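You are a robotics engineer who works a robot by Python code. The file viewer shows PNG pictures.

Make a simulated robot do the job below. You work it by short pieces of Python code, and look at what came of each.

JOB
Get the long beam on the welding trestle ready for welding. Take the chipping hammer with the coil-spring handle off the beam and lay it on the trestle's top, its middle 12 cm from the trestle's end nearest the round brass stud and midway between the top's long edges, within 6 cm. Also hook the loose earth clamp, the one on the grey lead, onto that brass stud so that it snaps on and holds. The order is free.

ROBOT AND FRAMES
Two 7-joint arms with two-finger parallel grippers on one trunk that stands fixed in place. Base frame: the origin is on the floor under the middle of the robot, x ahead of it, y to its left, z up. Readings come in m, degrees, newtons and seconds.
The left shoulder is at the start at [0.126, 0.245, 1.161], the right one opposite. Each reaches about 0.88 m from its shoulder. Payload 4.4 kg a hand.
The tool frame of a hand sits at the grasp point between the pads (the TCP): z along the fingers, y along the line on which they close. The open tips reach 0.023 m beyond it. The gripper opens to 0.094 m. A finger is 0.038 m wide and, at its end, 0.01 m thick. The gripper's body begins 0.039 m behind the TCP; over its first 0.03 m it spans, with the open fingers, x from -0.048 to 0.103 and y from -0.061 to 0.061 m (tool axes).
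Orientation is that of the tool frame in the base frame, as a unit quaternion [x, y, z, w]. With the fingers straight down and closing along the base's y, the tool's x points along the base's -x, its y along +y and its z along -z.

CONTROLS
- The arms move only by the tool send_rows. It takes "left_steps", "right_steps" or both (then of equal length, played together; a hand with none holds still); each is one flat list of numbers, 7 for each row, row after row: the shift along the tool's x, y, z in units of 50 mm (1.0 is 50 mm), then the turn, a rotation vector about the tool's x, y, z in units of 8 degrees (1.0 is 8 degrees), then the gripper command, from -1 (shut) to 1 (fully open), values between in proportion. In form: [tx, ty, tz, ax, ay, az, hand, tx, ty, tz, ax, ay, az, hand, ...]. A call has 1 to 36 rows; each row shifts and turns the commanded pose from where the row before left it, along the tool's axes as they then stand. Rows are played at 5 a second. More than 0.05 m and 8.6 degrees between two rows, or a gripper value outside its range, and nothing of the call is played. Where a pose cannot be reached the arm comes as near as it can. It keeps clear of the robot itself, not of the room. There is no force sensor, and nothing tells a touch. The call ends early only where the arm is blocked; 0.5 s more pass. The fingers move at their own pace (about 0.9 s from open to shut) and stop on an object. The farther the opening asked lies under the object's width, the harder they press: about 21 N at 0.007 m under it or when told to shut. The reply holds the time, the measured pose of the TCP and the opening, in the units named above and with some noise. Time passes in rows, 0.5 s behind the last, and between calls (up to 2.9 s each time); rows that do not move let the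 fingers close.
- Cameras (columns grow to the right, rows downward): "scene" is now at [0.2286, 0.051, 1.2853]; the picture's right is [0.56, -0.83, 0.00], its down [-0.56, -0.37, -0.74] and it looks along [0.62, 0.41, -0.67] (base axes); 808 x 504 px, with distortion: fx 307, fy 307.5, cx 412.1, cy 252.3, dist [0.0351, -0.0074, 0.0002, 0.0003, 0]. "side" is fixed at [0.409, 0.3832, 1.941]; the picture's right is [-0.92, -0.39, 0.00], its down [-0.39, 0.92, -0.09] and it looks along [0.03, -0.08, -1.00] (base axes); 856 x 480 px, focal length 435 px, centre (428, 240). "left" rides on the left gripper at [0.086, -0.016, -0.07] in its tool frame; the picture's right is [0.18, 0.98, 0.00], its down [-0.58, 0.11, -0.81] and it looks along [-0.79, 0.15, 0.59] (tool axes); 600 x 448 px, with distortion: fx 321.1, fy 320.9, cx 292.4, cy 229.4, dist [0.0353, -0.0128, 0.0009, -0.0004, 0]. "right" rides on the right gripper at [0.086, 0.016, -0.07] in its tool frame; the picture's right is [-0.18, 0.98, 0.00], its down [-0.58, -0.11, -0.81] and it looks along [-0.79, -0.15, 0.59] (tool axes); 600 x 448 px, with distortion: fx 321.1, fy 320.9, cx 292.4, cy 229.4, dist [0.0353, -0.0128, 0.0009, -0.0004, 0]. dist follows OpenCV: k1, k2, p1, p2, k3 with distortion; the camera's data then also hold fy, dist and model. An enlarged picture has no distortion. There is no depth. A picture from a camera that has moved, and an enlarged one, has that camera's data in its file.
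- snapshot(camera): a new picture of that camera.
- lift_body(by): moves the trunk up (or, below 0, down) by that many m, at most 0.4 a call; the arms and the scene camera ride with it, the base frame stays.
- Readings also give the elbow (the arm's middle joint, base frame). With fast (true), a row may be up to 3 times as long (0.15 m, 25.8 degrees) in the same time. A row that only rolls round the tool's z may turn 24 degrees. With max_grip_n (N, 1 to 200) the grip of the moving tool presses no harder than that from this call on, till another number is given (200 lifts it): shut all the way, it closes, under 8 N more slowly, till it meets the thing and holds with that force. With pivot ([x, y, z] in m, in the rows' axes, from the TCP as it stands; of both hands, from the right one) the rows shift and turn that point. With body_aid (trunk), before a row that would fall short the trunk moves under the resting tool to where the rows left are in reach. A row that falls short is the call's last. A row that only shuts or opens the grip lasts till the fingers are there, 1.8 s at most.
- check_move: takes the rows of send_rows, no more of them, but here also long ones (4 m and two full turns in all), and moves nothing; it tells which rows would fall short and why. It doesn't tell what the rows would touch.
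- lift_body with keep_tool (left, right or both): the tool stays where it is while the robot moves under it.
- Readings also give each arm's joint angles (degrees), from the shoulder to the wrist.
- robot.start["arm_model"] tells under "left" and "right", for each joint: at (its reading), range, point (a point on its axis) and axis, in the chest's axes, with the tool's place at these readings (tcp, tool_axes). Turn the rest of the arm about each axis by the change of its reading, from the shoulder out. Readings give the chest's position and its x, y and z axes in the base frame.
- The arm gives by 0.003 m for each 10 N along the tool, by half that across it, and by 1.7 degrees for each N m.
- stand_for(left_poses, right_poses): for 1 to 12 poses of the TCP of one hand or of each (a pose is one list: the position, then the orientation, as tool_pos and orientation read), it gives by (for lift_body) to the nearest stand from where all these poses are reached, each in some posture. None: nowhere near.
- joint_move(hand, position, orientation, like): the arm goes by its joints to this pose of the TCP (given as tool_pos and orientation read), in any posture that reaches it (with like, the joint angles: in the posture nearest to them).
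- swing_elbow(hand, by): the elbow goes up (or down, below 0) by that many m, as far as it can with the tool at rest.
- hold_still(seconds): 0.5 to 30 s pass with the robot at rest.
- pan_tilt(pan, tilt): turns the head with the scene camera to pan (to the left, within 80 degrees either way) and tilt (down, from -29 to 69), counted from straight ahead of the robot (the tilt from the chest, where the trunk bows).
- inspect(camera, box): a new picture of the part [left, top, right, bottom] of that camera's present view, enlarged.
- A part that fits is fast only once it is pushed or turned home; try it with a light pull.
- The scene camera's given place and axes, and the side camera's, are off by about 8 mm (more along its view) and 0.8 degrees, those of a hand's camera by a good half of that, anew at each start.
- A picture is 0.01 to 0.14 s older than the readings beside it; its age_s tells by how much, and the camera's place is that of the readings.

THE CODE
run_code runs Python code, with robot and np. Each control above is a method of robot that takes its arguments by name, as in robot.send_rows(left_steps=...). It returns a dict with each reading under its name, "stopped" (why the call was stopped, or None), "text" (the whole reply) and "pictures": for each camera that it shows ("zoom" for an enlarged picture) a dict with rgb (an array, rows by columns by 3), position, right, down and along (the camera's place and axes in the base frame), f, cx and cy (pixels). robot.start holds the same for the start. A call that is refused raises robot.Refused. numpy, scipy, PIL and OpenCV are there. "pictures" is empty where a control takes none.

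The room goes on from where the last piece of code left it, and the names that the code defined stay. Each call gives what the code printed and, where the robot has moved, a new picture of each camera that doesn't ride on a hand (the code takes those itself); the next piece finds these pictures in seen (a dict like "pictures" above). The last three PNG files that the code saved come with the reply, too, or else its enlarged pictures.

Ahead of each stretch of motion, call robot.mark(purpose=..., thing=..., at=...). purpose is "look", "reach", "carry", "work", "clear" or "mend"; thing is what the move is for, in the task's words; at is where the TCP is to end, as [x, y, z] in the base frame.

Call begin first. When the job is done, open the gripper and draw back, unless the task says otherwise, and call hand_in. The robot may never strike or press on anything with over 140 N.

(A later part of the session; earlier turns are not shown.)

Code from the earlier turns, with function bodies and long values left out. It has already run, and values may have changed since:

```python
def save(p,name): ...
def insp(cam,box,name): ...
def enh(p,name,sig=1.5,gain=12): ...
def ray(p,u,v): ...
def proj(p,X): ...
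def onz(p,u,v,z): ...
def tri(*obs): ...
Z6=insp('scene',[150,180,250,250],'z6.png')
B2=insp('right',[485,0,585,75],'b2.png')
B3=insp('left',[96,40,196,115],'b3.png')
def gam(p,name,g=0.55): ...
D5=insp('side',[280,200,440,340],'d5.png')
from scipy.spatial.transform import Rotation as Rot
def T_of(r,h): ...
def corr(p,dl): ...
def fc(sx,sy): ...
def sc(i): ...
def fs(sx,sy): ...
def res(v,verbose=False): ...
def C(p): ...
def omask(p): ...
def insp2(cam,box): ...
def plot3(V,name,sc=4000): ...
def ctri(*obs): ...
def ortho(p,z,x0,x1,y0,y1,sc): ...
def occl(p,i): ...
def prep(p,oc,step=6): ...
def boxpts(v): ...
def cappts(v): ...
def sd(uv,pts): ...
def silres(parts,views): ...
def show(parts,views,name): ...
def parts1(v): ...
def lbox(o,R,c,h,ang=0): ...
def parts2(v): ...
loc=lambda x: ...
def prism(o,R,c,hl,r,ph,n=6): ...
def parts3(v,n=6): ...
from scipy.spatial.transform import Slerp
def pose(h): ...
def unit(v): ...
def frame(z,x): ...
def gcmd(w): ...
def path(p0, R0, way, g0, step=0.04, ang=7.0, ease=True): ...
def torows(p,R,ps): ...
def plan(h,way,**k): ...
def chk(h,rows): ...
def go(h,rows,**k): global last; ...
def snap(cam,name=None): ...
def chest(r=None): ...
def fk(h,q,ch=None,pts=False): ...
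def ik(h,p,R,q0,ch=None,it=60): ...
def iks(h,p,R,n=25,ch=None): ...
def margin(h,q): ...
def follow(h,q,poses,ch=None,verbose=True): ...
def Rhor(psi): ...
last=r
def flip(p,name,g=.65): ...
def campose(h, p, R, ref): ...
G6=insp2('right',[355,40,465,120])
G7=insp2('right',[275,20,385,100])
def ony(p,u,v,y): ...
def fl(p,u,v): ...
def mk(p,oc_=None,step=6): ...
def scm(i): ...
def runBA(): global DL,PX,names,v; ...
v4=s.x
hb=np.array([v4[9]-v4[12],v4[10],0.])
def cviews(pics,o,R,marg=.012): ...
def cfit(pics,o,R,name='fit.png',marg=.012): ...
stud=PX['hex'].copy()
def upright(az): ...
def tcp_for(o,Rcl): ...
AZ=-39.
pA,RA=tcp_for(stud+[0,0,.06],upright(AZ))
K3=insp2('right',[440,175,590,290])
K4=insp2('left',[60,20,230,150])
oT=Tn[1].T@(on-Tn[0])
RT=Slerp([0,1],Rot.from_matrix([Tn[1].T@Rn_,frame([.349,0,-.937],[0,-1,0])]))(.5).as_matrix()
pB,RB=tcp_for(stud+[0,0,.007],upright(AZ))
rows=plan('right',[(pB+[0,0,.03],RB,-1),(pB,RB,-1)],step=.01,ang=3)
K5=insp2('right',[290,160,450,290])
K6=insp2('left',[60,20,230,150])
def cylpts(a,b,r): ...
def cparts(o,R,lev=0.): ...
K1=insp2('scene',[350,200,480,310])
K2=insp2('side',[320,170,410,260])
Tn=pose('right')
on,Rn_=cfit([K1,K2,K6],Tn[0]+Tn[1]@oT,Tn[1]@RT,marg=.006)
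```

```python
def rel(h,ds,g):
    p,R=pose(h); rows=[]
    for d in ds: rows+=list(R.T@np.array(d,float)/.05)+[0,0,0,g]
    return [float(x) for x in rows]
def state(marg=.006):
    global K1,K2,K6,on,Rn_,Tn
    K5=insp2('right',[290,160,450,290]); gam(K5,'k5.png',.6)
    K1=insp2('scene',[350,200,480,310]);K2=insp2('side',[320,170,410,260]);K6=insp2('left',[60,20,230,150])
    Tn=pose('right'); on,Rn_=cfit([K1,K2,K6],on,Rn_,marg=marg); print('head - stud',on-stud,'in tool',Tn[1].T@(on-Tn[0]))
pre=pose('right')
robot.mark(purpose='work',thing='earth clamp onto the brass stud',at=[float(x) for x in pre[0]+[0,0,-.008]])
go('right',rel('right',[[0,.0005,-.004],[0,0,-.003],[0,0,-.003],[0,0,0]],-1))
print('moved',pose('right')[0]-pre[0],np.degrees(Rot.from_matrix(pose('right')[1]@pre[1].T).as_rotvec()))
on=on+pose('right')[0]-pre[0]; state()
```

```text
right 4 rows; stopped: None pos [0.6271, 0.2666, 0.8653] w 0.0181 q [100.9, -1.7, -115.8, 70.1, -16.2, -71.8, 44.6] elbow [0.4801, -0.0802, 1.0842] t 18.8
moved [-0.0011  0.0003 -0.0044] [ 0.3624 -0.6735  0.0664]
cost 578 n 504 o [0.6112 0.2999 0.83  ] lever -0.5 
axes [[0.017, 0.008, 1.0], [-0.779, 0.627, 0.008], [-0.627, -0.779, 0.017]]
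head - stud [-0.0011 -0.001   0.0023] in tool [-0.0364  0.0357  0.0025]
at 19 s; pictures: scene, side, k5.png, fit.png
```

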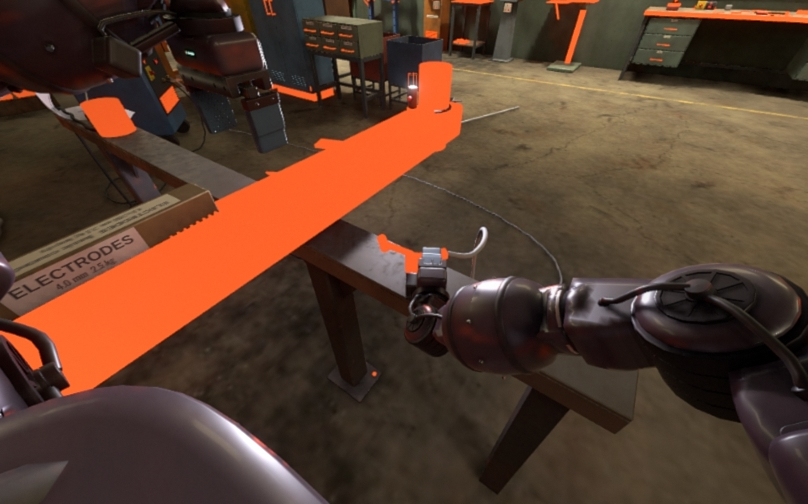

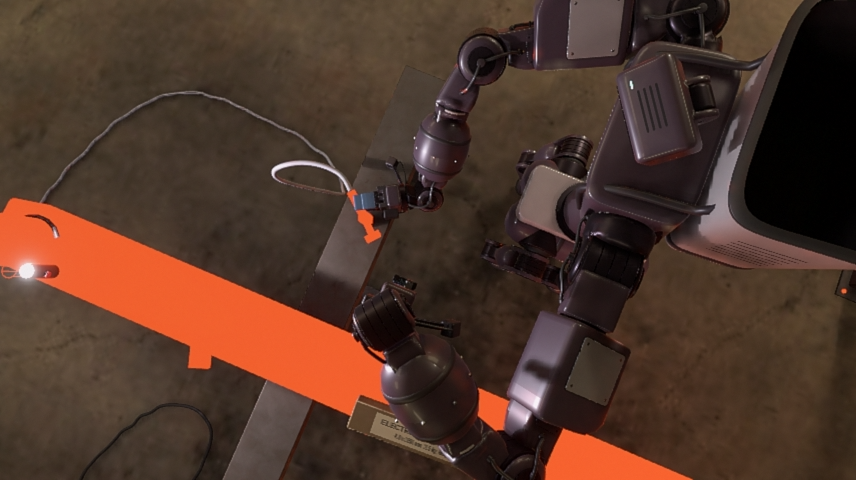

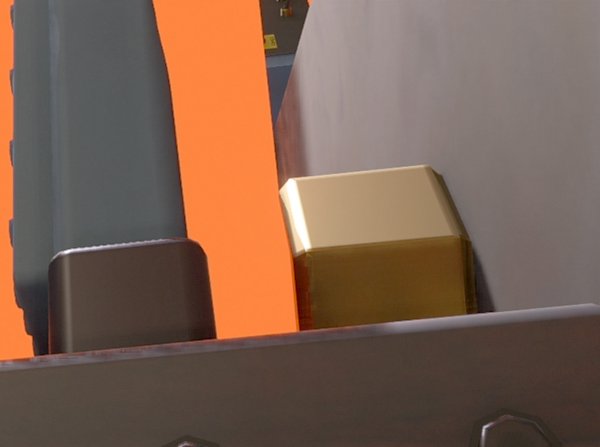

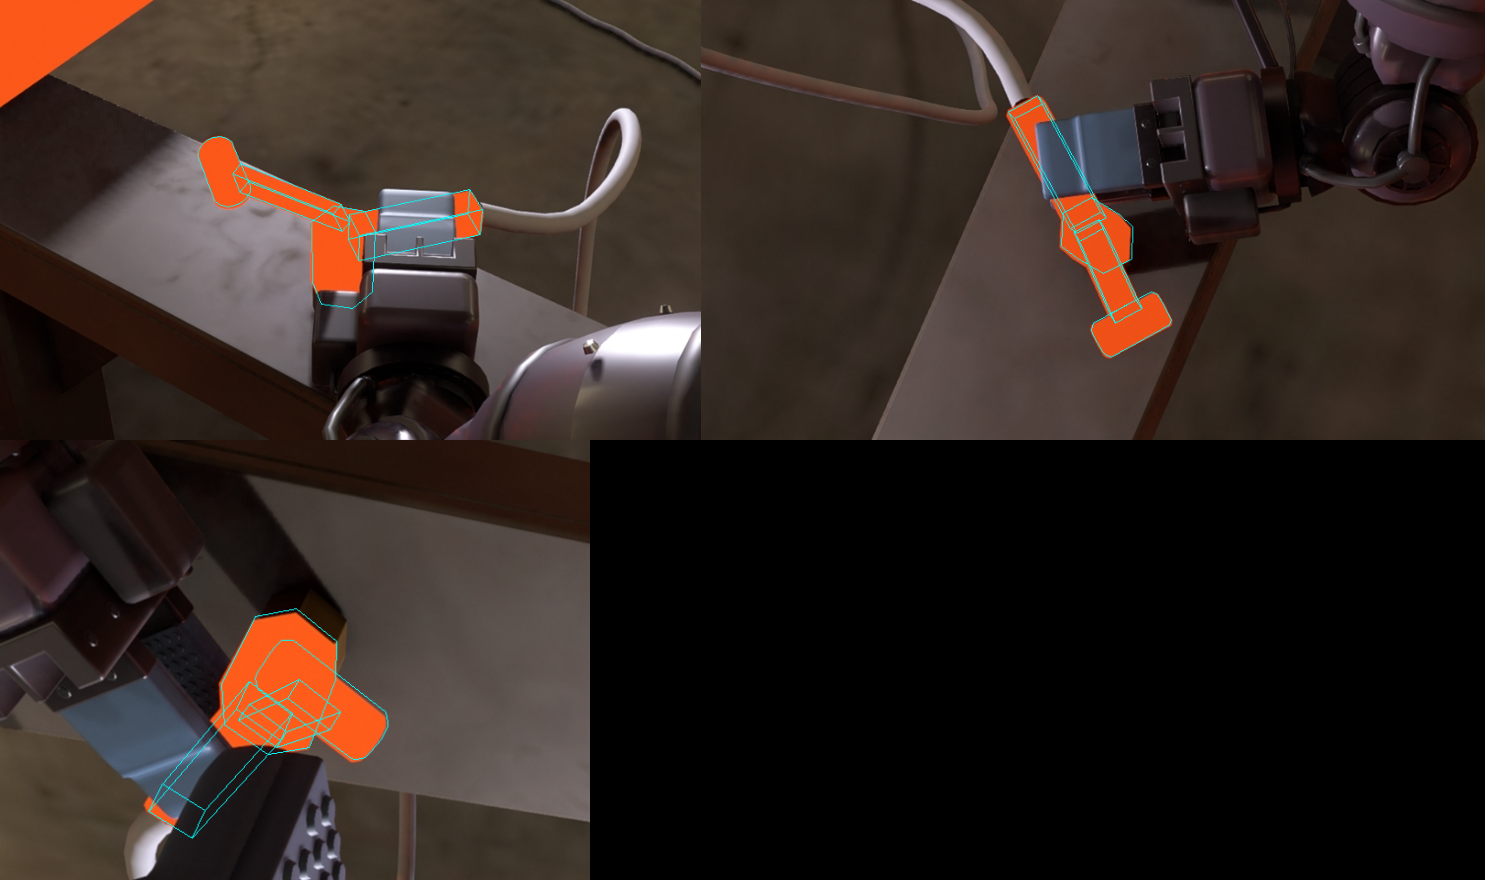

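```python
pre2=pose('right')
robot.mark(purpose='work',thing='light pull on the earth clamp',at=[float(x) for x in pre2[0]+[0,0,.004]])
go('right',rel('right',[[0,0,.005],[0,0,.0045],[0,0,0]],-1))
print('from before press',pose('right')[0]-pre[0],np.degrees(Rot.from_matrix(pose('right')[1]@pre[1].T).as_rotvec()))
on=on+pose('right')[0]-pre2[0]; state()
```

```text
right 3 rows; stopped: None pos [0.6274, 0.2667, 0.8655] w 0.0178 q [101.5, -1.2, -115.4, 71.4, -15.5, -71.9, 43.5] elbow [0.4829, -0.0817, 1.0876] t 19.7
from before press [-0.0008  0.0004 -0.0042] [-0.3413 -0.2721  0.0681]
cost 514 n 507 o [0.6119 0.3006 0.8298] lever -1.0 
axes [[-0.003, 0.005, 1.0], [-0.775, 0.632, -0.006], [-0.632, -0.775, 0.002]]
head - stud [-0.0003 -0.0003  0.0022] in tool [-0.0369  0.0358  0.0036]
at 20 s; pictures: scene, side, k5.png, fit.png
```

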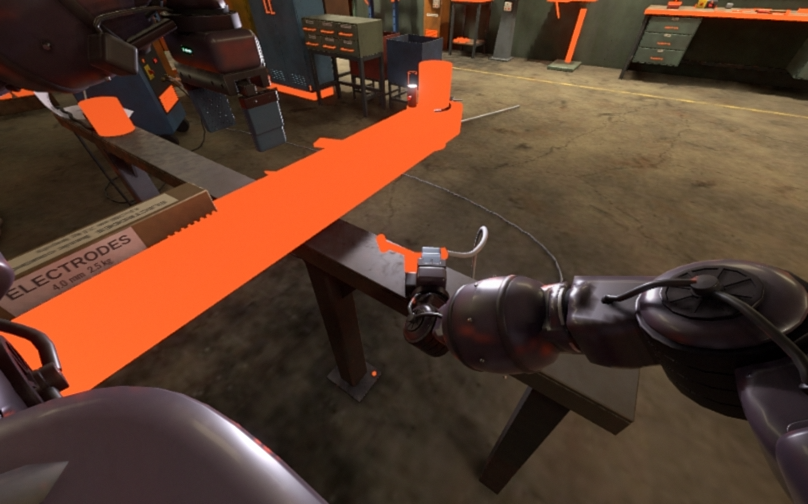

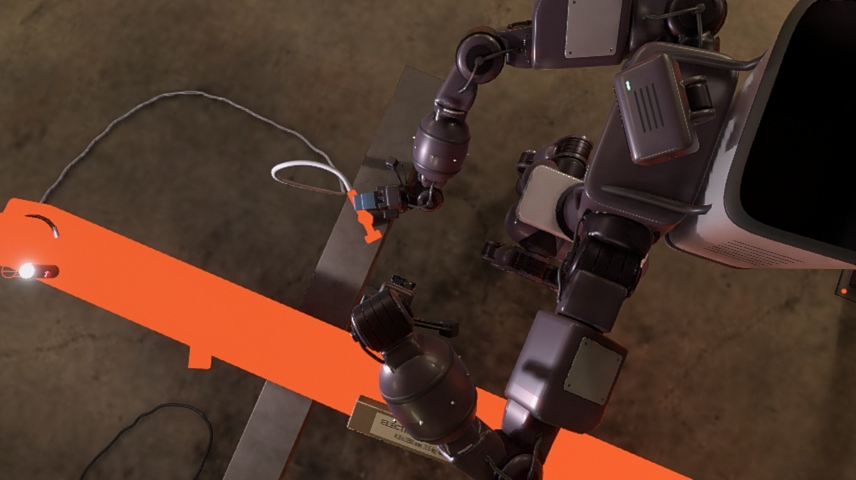

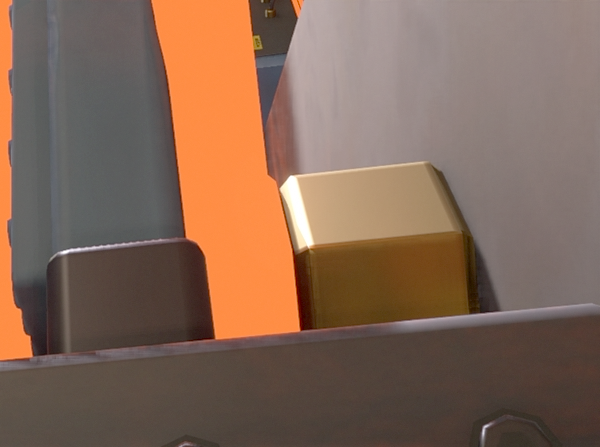

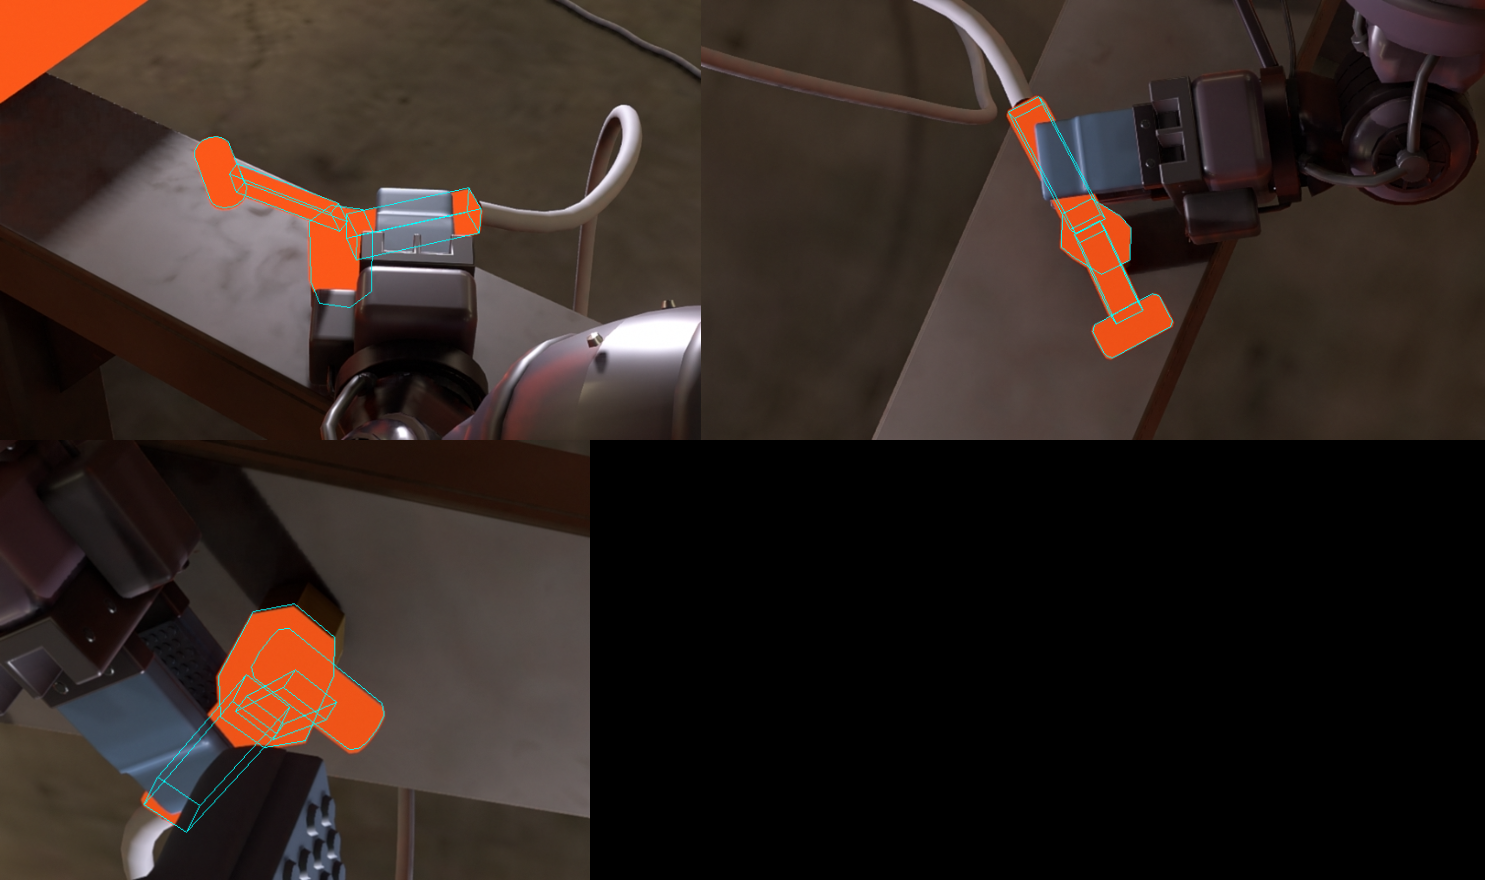

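```python
pre3=pose('right'); print('chest',last['chest position'],last['chest axes'], 'cam now',insp2('right',[0,0,600,448])['position'])
go('right',rel('right',[[0,0,.004],[0,0,0],[0,0,0]],-1))
print('from before press',pose('right')[0]-pre[0],np.degrees(Rot.from_matrix(pose('right')[1]@pre[1].T).as_rotvec()),'chest',last['chest position'])
on=on+pose('right')[0]-pre3[0]; state()
```

```text
chest [0.1076, 0.0004, 1.1655] [[0.9562, -0.0001, -0.2928], [0.0, 1.0, -0.0004], [0.2928, 0.0004, 0.9562]] cam now [0.6105 0.1572 0.8499]
right 3 rows; stopped: None pos [0.6273, 0.2666, 0.8748] w 0.0178 q [102.6, -1.3, -115.7, 71.7, -14.2, -71.8, 44.2] elbow [0.4833, -0.0786, 1.0974] t 20.7
from before press [-0.0009  0.0003  0.0051] [ 0.0306 -0.1098 -0.1112] chest [0.1039, 0.0011, 1.1676]
cost 504 n 502 o [0.6132 0.3013 0.8385] lever -0.7 
axes [[0.008, 0.001, 1.0], [-0.775, 0.632, 0.006], [-0.632, -0.775, 0.006]]
head - stud [0.001  0.0005 0.0108] in tool [-0.0367  0.0367  0.0051]
at 21 s; pictures: scene, side, k5.png, fit.png
```

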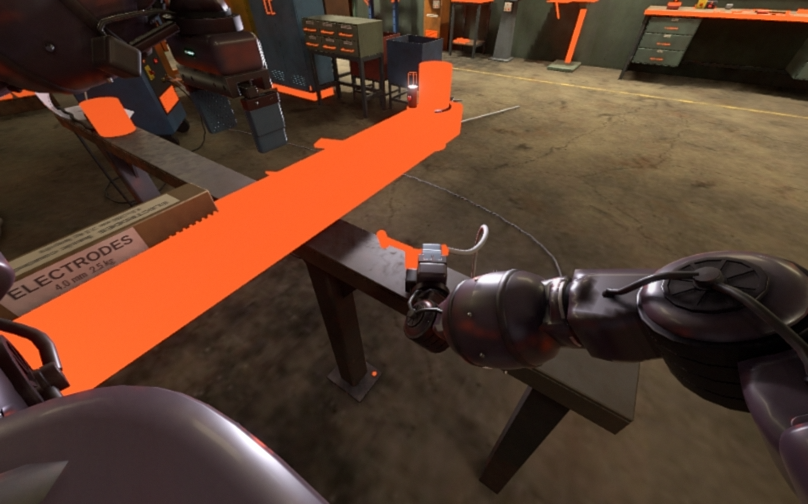

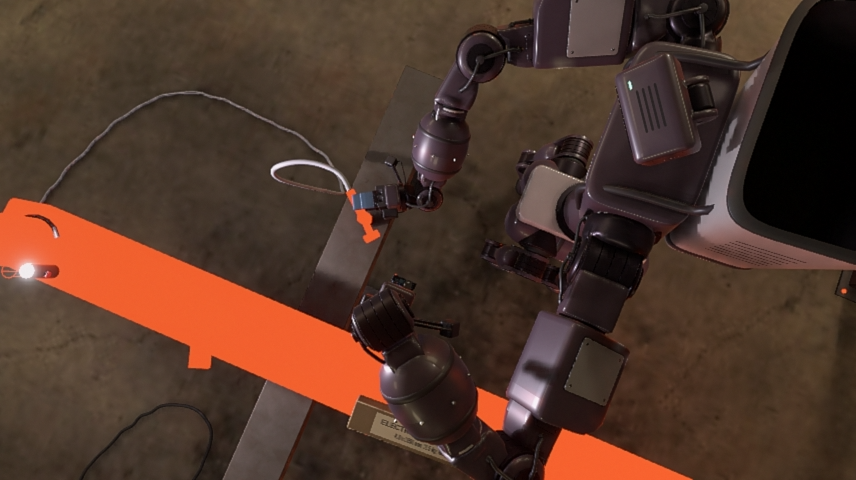

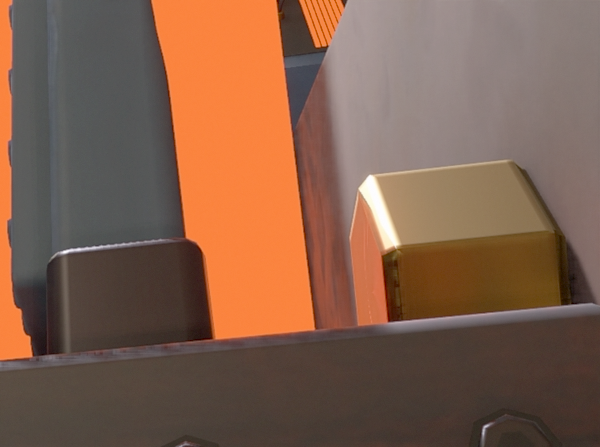

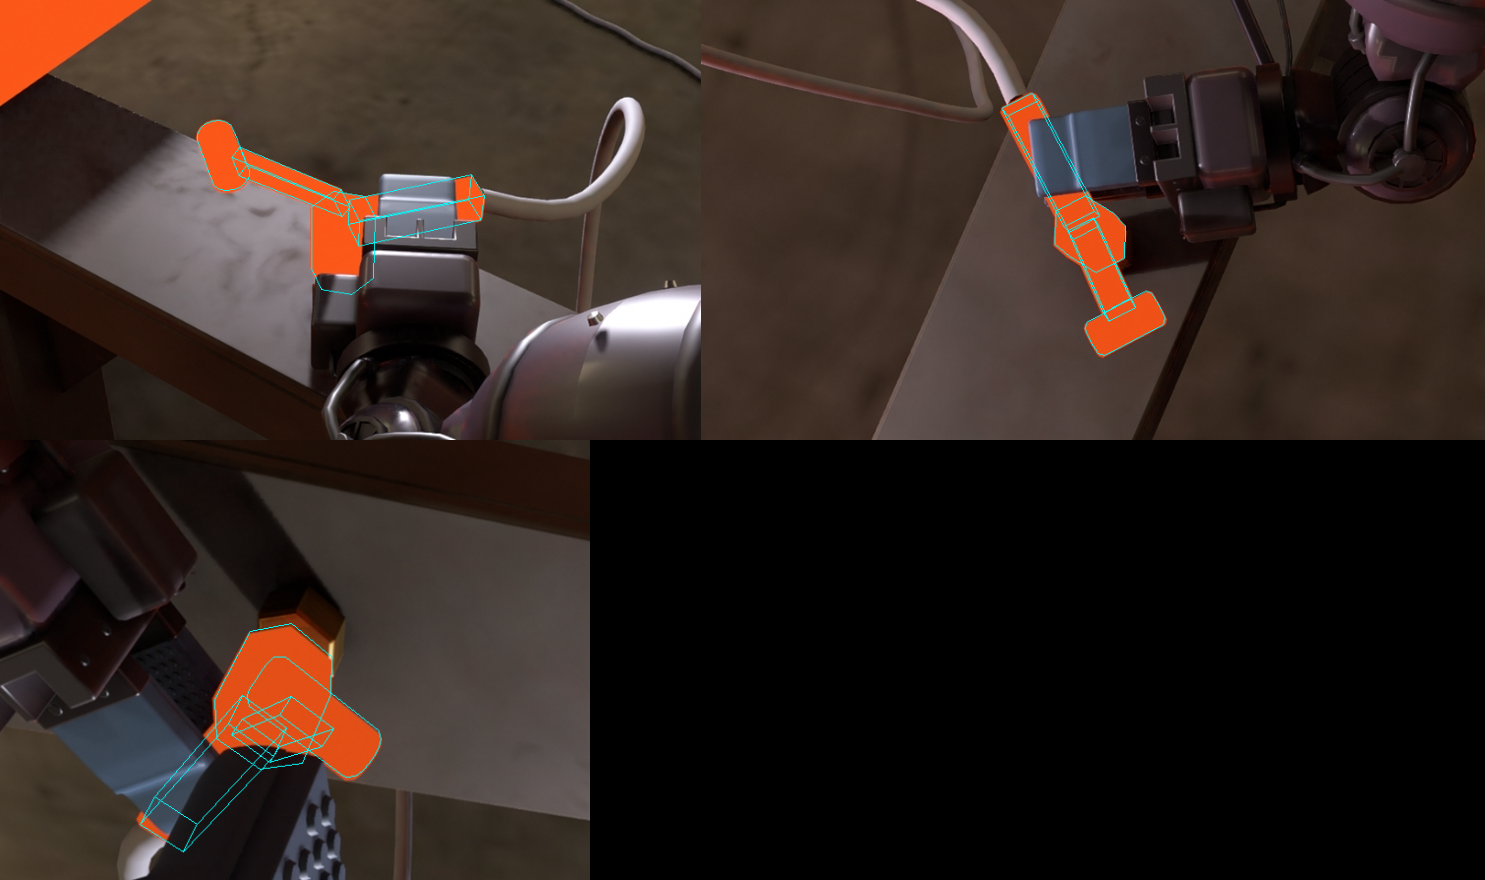

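```python
def gauge(tag):
    p,R=pose('right'); print(tag,'tcp',p,'rot(tool)',np.degrees(Rot.from_matrix(free[1].T@R).as_rotvec()).round(2),'chest',last['chest position'],'pitch %.2f'%np.degrees(np.arcsin(last['chest axes'][2][0])),'w',last['right_gripper_width'])
free=pose('right'); gauge('free')
robot.mark(purpose='mend',thing='earth clamp back onto the brass stud',at=[.6275,.2666,.8655])
go('right',rel('right',[[0,0,-.005],[0,0,-.0035],[0,0,-.003],[0,0,-.003],[0,0,0]],-1)); gauge('pressed')
on=on+pose('right')[0]-free[0]; state()
```

```text
free tcp [0.6273 0.2666 0.8748] rot(tool) [0. 0. 0.] chest [0.1039, 0.0011, 1.1676] pitch 16.73 w 0.0178
right 5 rows; stopped: None pos [0.6287, 0.2655, 0.8648] w 0.0182 q [101.0, -2.1, -116.3, 69.8, -15.8, -71.9, 44.9] elbow [0.4784, -0.0828, 1.0885] t 22.2
pressed tcp [0.6287 0.2655 0.8648] rot(tool) [ 0.66 -0.   -0.18] chest [0.1036, -0.0009, 1.1685] pitch 16.61 w 0.0182
cost 523 n 500 o [0.611  0.2998 0.8297] lever 0.4 
axes [[0.025, 0.013, 1.0], [-0.784, 0.621, 0.012], [-0.621, -0.783, 0.025]]
head - stud [-0.0012 -0.0011  0.002 ] in tool [-0.0383  0.0354  0.0014]
at 22 s; pictures: scene, side, k5.png, fit.png
```

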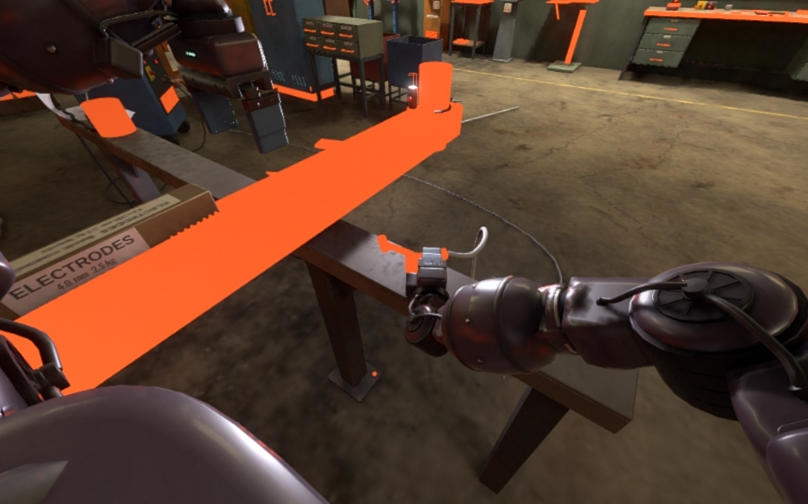

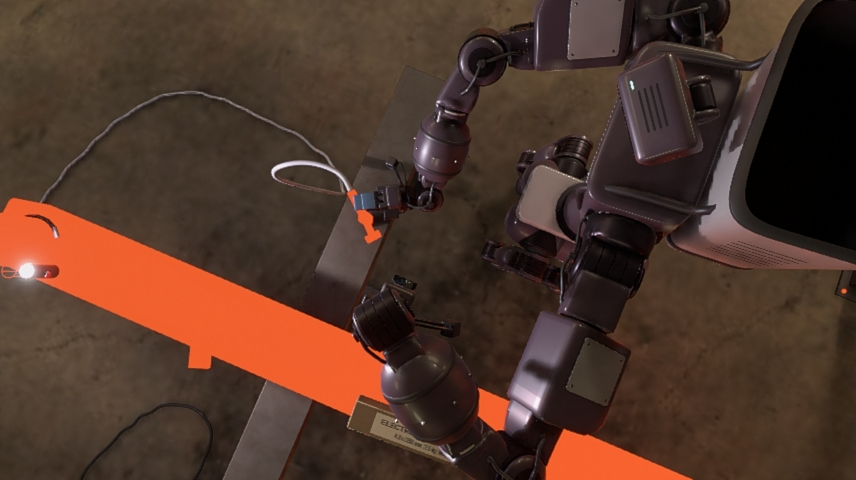

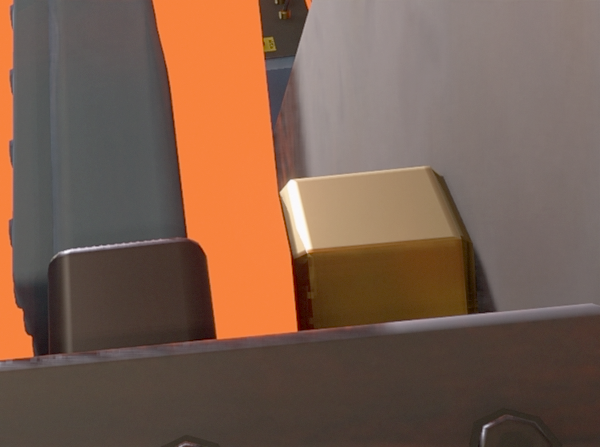

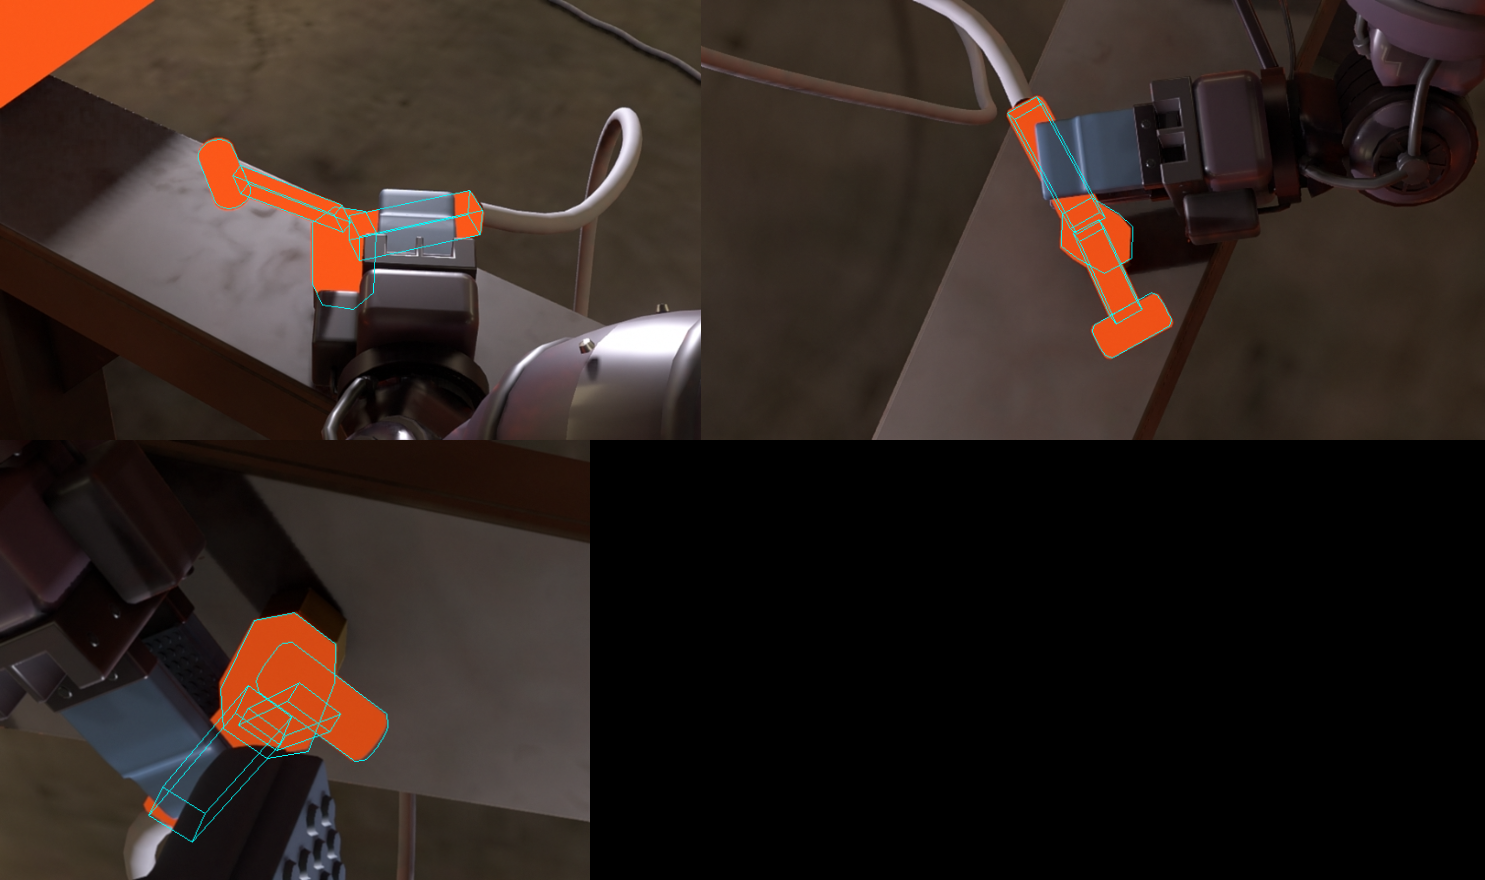

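```python
robot.mark(purpose='work',thing='light pull on the earth clamp',at=[.6275,.2666,.868])
pp=pose('right')
go('right',rel('right',[[0,0,.004],[0,0,.004]]+[[0,0,0]]*6,-1)); gauge('light pull')
on=on+pose('right')[0]-pp[0]; state()
```

```text
right 8 rows; stopped: None pos [0.6287, 0.2656, 0.8652] w 0.0176 q [101.4, -1.7, -116.0, 70.6, -15.3, -71.8, 44.2] elbow [0.4791, -0.0824, 1.0898] t 23.9
light pull tcp [0.6287 0.2656 0.8652] rot(tool) [ 0.09 -0.18 -0.32] chest [0.1048, -0.0003, 1.1673] pitch 16.77 w 0.0176
cost 631 n 502 o [0.6102 0.299  0.8303] lever 0.5 
axes [[0.032, 0.024, 0.999], [-0.786, 0.619, 0.011], [-0.618, -0.785, 0.039]]
head - stud [-0.0021 -0.0019  0.0026] in tool [-0.038   0.0351  0.0007]
at 24 s; pictures: scene, side, k5.png, fit.png
```

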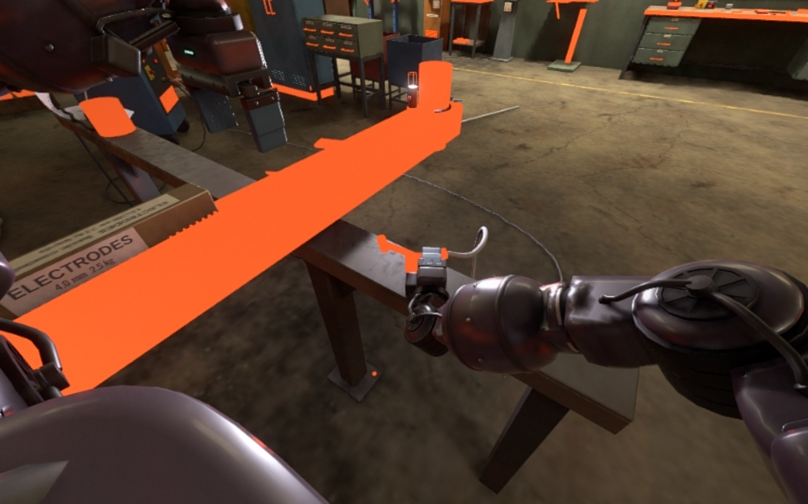

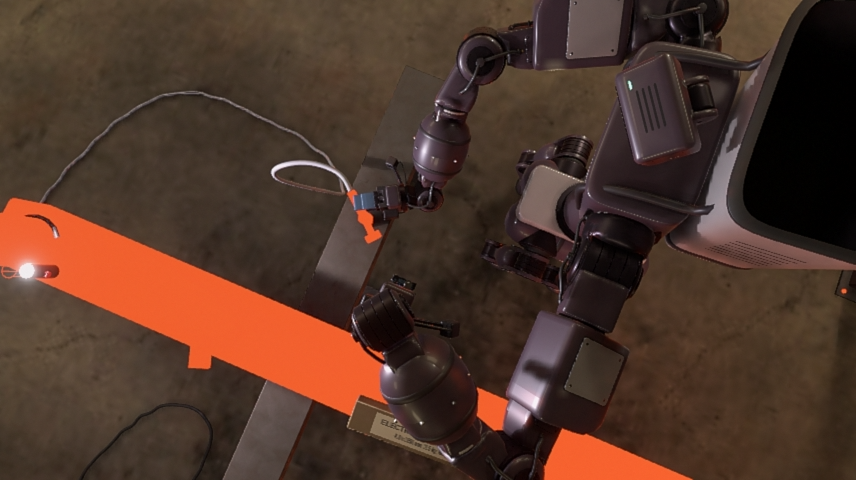

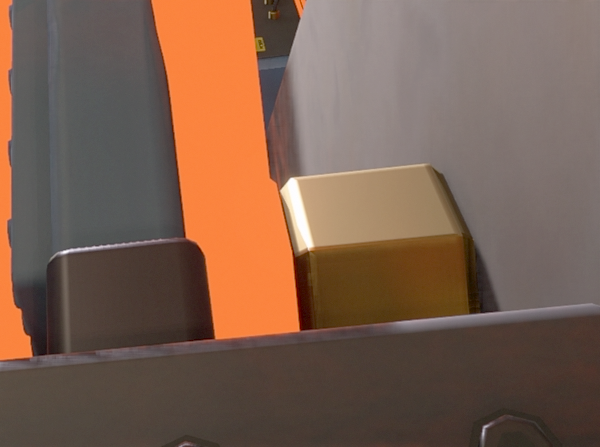

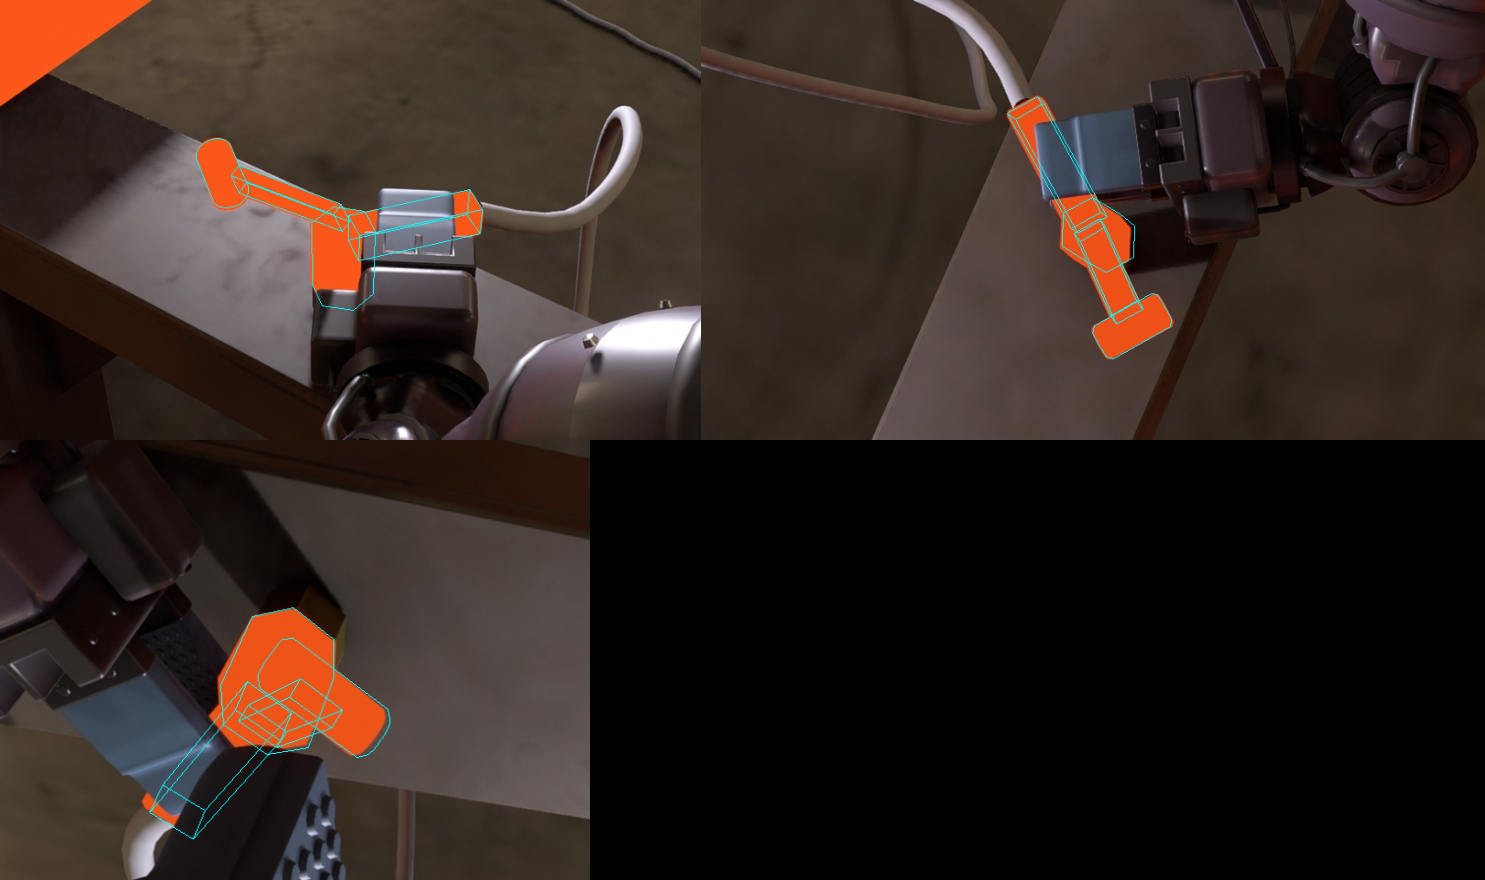

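```python
pp=pose('right')
go('right',rel('right',[[0,0,.001],[0,0,.001],[0,0,.0005]]+[[0,0,0]]*5,-1)); gauge('pull, aim 0.8688')
on=on+pose('right')[0]-pp[0]
K5=insp2('right',[290,160,450,290]); gam(K5,'k5.png',.6)
```

```text
right 8 rows; stopped: None pos [0.6287, 0.2656, 0.8652] w 0.0176 q [101.4, -1.6, -115.9, 70.8, -15.2, -71.8, 44.0] elbow [0.4832, -0.0809, 1.0877] t 25.6
pull, aim 0.8688 tcp [0.6287 0.2656 0.8652] rot(tool) [ 0.02 -0.   -0.36] chest [0.1053, -0.0001, 1.1672] pitch 16.80 w 0.0176
at 26 s; pictures: scene, side, k5.png
```

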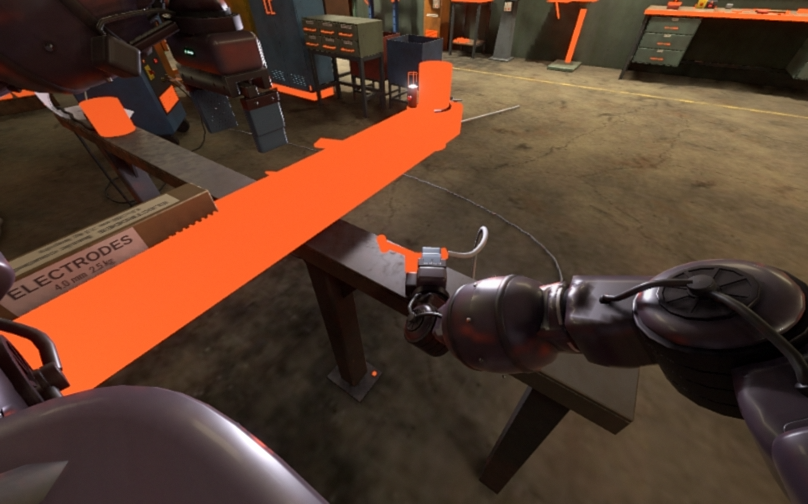

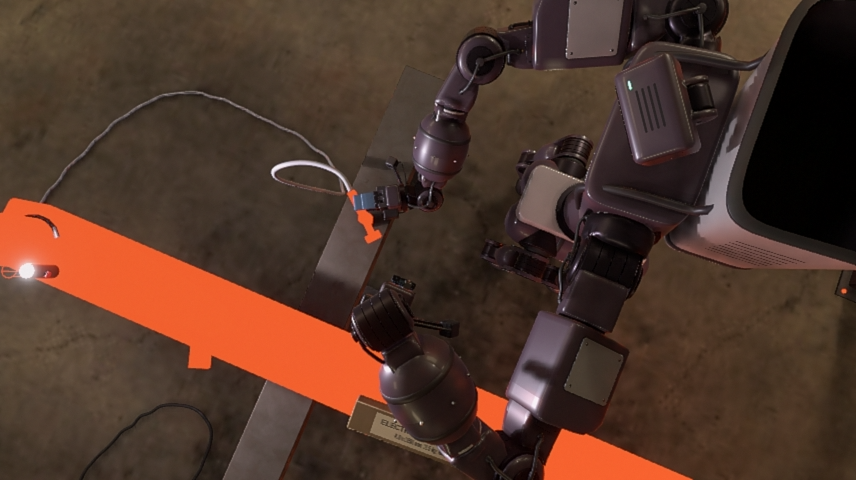

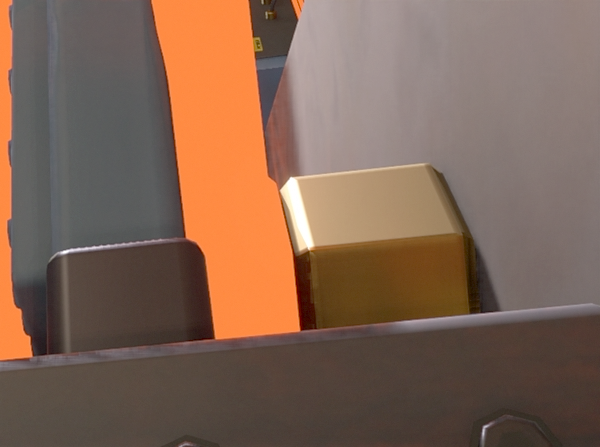

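```python
K2a=insp2('side',[320,170,410,260])
robot.mark(purpose='clear',thing='earth clamp',at=[.53,.17,.90])
go('right',rel('right',[[0,0,-.004]],-1)+rel('right',[[0,0,0]],gcmd(.03))+rel('right',[[0,0,0]]*3,gcmd(.03))); gauge('opened')
on=stud+[0,0,.002]; Rn_=upright(AZ); state()
```

```text
right 5 rows; stopped: None pos [0.6279, 0.2671, 0.8647] w 0.0297 q [101.1, -1.7, -115.7, 70.3, -15.4, -71.4, 44.4] elbow [0.4805, -0.0803, 1.0887] t 27.1
opened tcp [0.6279 0.2671 0.8647] rot(tool) [-0.15 -0.18  0.1 ] chest [0.1045, -0.0004, 1.1673] pitch 16.75 w 0.0297
cost 488 n 481 o [0.6114 0.3003 0.8299] lever -0.6 
axes [[0.009, 0.007, 1.0], [-0.779, 0.627, 0.003], [-0.627, -0.779, 0.011]]
head - stud [-0.0008 -0.0006  0.0022] in tool [-0.0366  0.0353  0.0025]
at 27 s; pictures: scene, side, k5.png, fit.png
```

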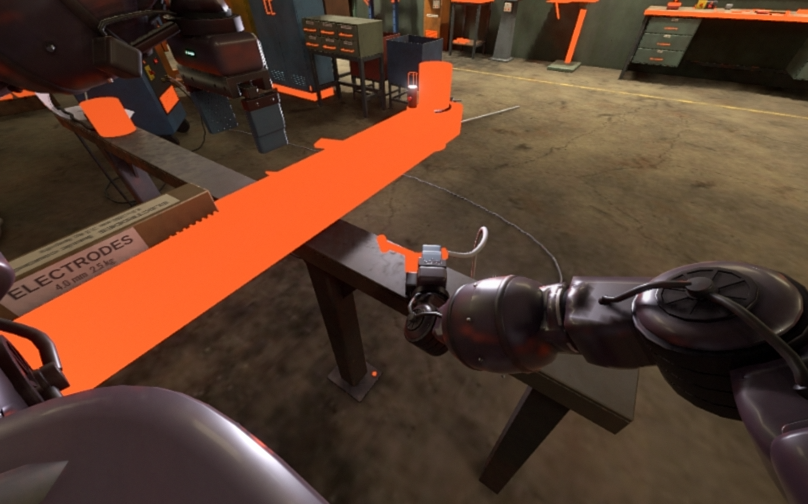

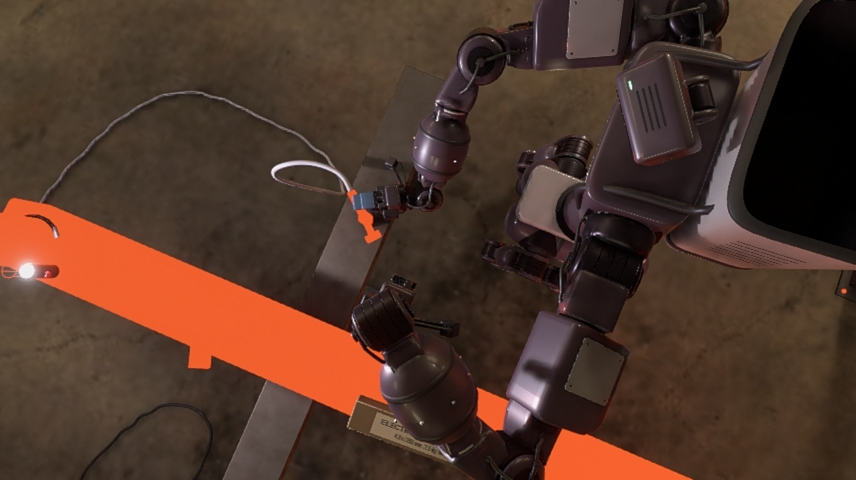

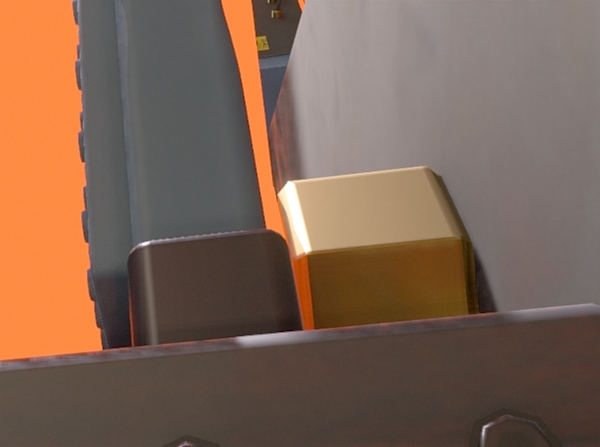

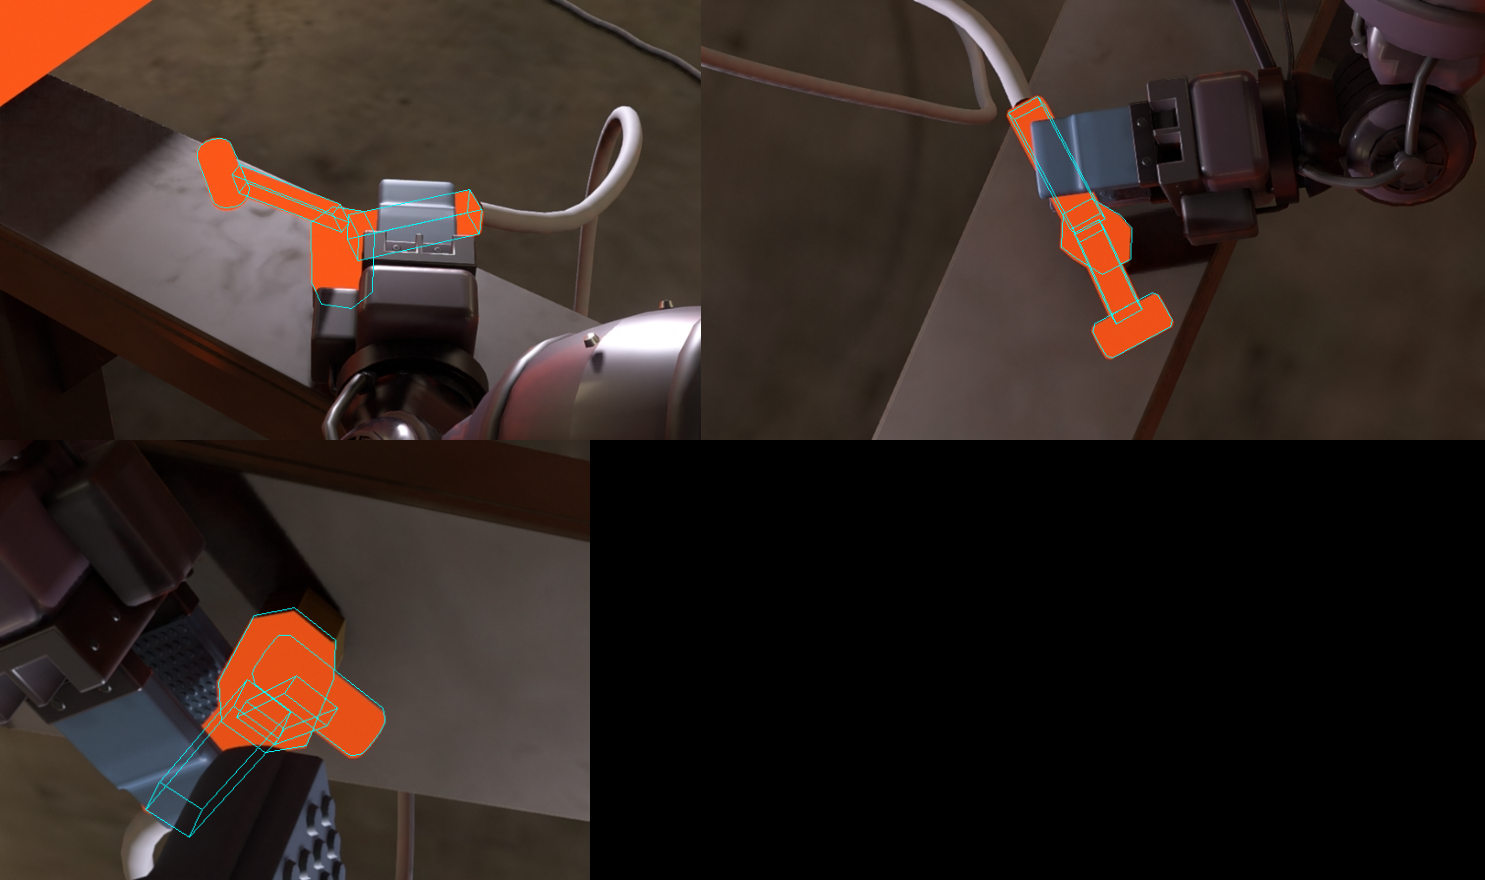

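```python
rod=[ony(C(G7),*fl(G7,u,w),y) for u,w,y in [(100,164,.639),(400,216,.647)]]; print('rod',rod)
ct=ony(C(G6),*fl(G6,282,176),.629); cc=ony(C(G6),*fl(G6,275,224),.629); print('coil top/centre',ct,cc)
rcoil=ct[2]-cc[2]; zc=cc[2]+.0015; print('r',rcoil,'beam',ony(C(G7),*fl(G7,300,246),.726),ony(C(G7),*fl(G7,300,246),.585))
ax=[]
for u,w in [(197,404),(245,376),(291,349),(337,323),(381,298),(424,273),(466,250),(508,226)]:
    o,d=ray(C(Z6),u,w); n=unit(np.cross([.995,.1,0],d)); n*=np.sign(n[2]); o2=o-n*rcoil; ax.append(o2+d*(zc-o2[2])/d[2])
ax=np.array(ax); k,b=np.polyfit(ax[:,0],ax[:,1],1); print(ax[[0,-1]],np.degrees(np.arctan(k)))
butt=ony(C(G6),*fl(G6,90,228),k*.335+b); head=ony(C(G7),*fl(G7,454,225),k*.605+b); hend=ony(C(G7),*fl(G7,482,225),k*.605+b); cf=ony(C(G6),*fl(G6,468,245),k*.46+b)
print('butt',butt,'coil front',cf,'head',head,'end',hend,'spike',PX['spike'])
hd=unit([1,k,0]); pH=np.array([.495,k*.495+b,.9585]); RH=frame([0,0,-1],-hd); print(pH)
qL=last['left_joint angles']
RP=frame([0,0,-1],[0,-1,0]); pP=np.array([.622,.005,.836])
follow('left',qL,[(pH+[0,0,.06],RH),(pH,RH),(pH+[0,0,.08],RH),(np.array([.58,.3,1.04]),frame([0,0,-1],[-.6,-.8,0])),(pP+[0,0,.15],RP),(pP,RP)])
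p,R=pose('right')
for q in ([50,20,-60,105,-15,-40,40],[45,25,-45,100,-20,-45,40],[60,30,-70,100,-15,-60,44]):
    P,Q,J=fk('right',q,pts=True); print(P,Q.T.round(2).tolist(),J[3][0])
```

```text
rod [array([0.485 , 0.639 , 0.9439]), array([0.5872, 0.647 , 0.9441])]
coil top/centre [0.3932 0.629  0.9598] [0.3958 0.629  0.9451]
r 0.014664958268211792 beam [0.5418 0.726  0.929 ] [0.5669 0.585  0.9314]
[[0.3472 0.6214 0.9466]
 [0.4316 0.6299 0.9466]] 5.685339796831771
butt [0.3369 0.6205 0.9344] coil front [0.4619 0.6329 0.9488] head [0.6054 0.6473 0.9442] end [0.6146 0.6473 0.9456] spike [0.5985 0.7153 0.9456]
[0.495  0.6364 0.9585]
    [   8.   79.   25.   94.   79. -106.    7.] err 0.0000 margin 3 elbow [0.1599 0.6124 1.0932]
    [   8.   73.   21.   94.   74. -102.    5.] err 0.0000 margin 3 elbow [0.155  0.6046 1.0582]
    [   8.   81.   26.   94.   81. -107.    7.] err 0.0001 margin 3 elbow [0.1619 0.6143 1.1055]
    [  58.   66.  -23.  115.   83. -112.  106.] err 0.0000 margin 3 elbow [0.3593 0.536  1.0755]
    [  78.   28.  -44.   96.   66. -113.  161.] err 0.0000 margin 2 elbow [0.4896 0.3015 1.0257]
    [  64.   22.  -45.   89.   49. -104.  151.] err 0.0002 margin 2 elbow [0.4377 0.2926 0.9363]
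[0.5638 0.1436 0.8671] [[0.02, -0.33, -0.94], [-0.74, 0.63, -0.24], [0.68, 0.7, -0.24]] [ 0.3631 -0.302   0.866 ]
[ 0.6832 -0.0027  0.856 ] [[-0.11, -0.39, -0.92], [-0.42, 0.85, -0.31], [0.9, 0.35, -0.26]] [ 0.3426 -0.3442  0.8629]
[0.6405 0.0383 0.8134] [[-0.1, -0.67, -0.73], [-0.51, 0.67, -0.54], [0.86, 0.32, -0.41]] [ 0.4143 -0.3457  0.9256]
at 27 s; pictures: none, as the robot has not moved
```

```python
p,R=pose('right')
Rr=frame([.5,.75,-.42],[.83,-.55,0]); pr=np.array([.42,-.17,.97])
wayR=[(p-.025*R[:,2]+.004*R[:,0]+[0,0,.002],R,gcmd(.045)),(p-.075*R[:,2]+.012*R[:,0]+[0,0,.015],R,gcmd(.06)),(np.array([.48,.08,.94]),Slerp([0,1],Rot.from_matrix([R,Rr]))(.4).as_matrix(),1),(pr,Rr,1)]
rowsR=plan('right',wayR,step=.04); chk('right',rowsR); print(len(rowsR)//7)
follow('right',last['right_joint angles'],[(w[0],w[1]) for w in wayR])
allL=[(pH+[0,0,.06],RH,0),(pH,RH,0),(pH+[0,0,.07],RH,0),(np.array([.58,.3,1.03]),frame([0,0,-1],[-.6,-.8,0]),0),(pP+[0,0,.14],RP,0),(pP,RP,0)]
chk('left',torows(*pose('left'),allL))
```

```text
right hand would fall short: row 10, 11, 12, 13, 14 (row 10: joint 4 at its end (1 is at the shoulder); short by 0.016 m and 1.0 degrees; the last pose is in reach with the trunk moved by 0.05 m; with body_aid the robot looks for a place from which the rows are in reach)
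14
    [ 102.    1. -116.   77.  -16.  -76.   44.] err 0.0000 margin 21 elbow [ 0.4871 -0.0919  1.0941]
    [ 103.    5. -116.   90.  -16.  -84.   42.] err 0.0000 margin 21 elbow [ 0.4989 -0.1131  1.1094]
    [ 113.   24. -123.  129.  -18.  -89.   40.] err 0.0003 margin 15 elbow [ 0.5259 -0.2154  1.2037]
    [ 118.   84. -146.  143.  -55.  -37.   36.] err 0.0785 margin 1 elbow [ 0.3425 -0.5436  1.2839]
left hand would fall short: row 5, 6 (row 5: the arm would meet the other arm; short by 0.127 m and 16.0 degrees; another posture of the arm reaches the last pose; with body_aid the robot looks for a place from which the rows are in reach)
at 27 s; pictures: scene, side
```

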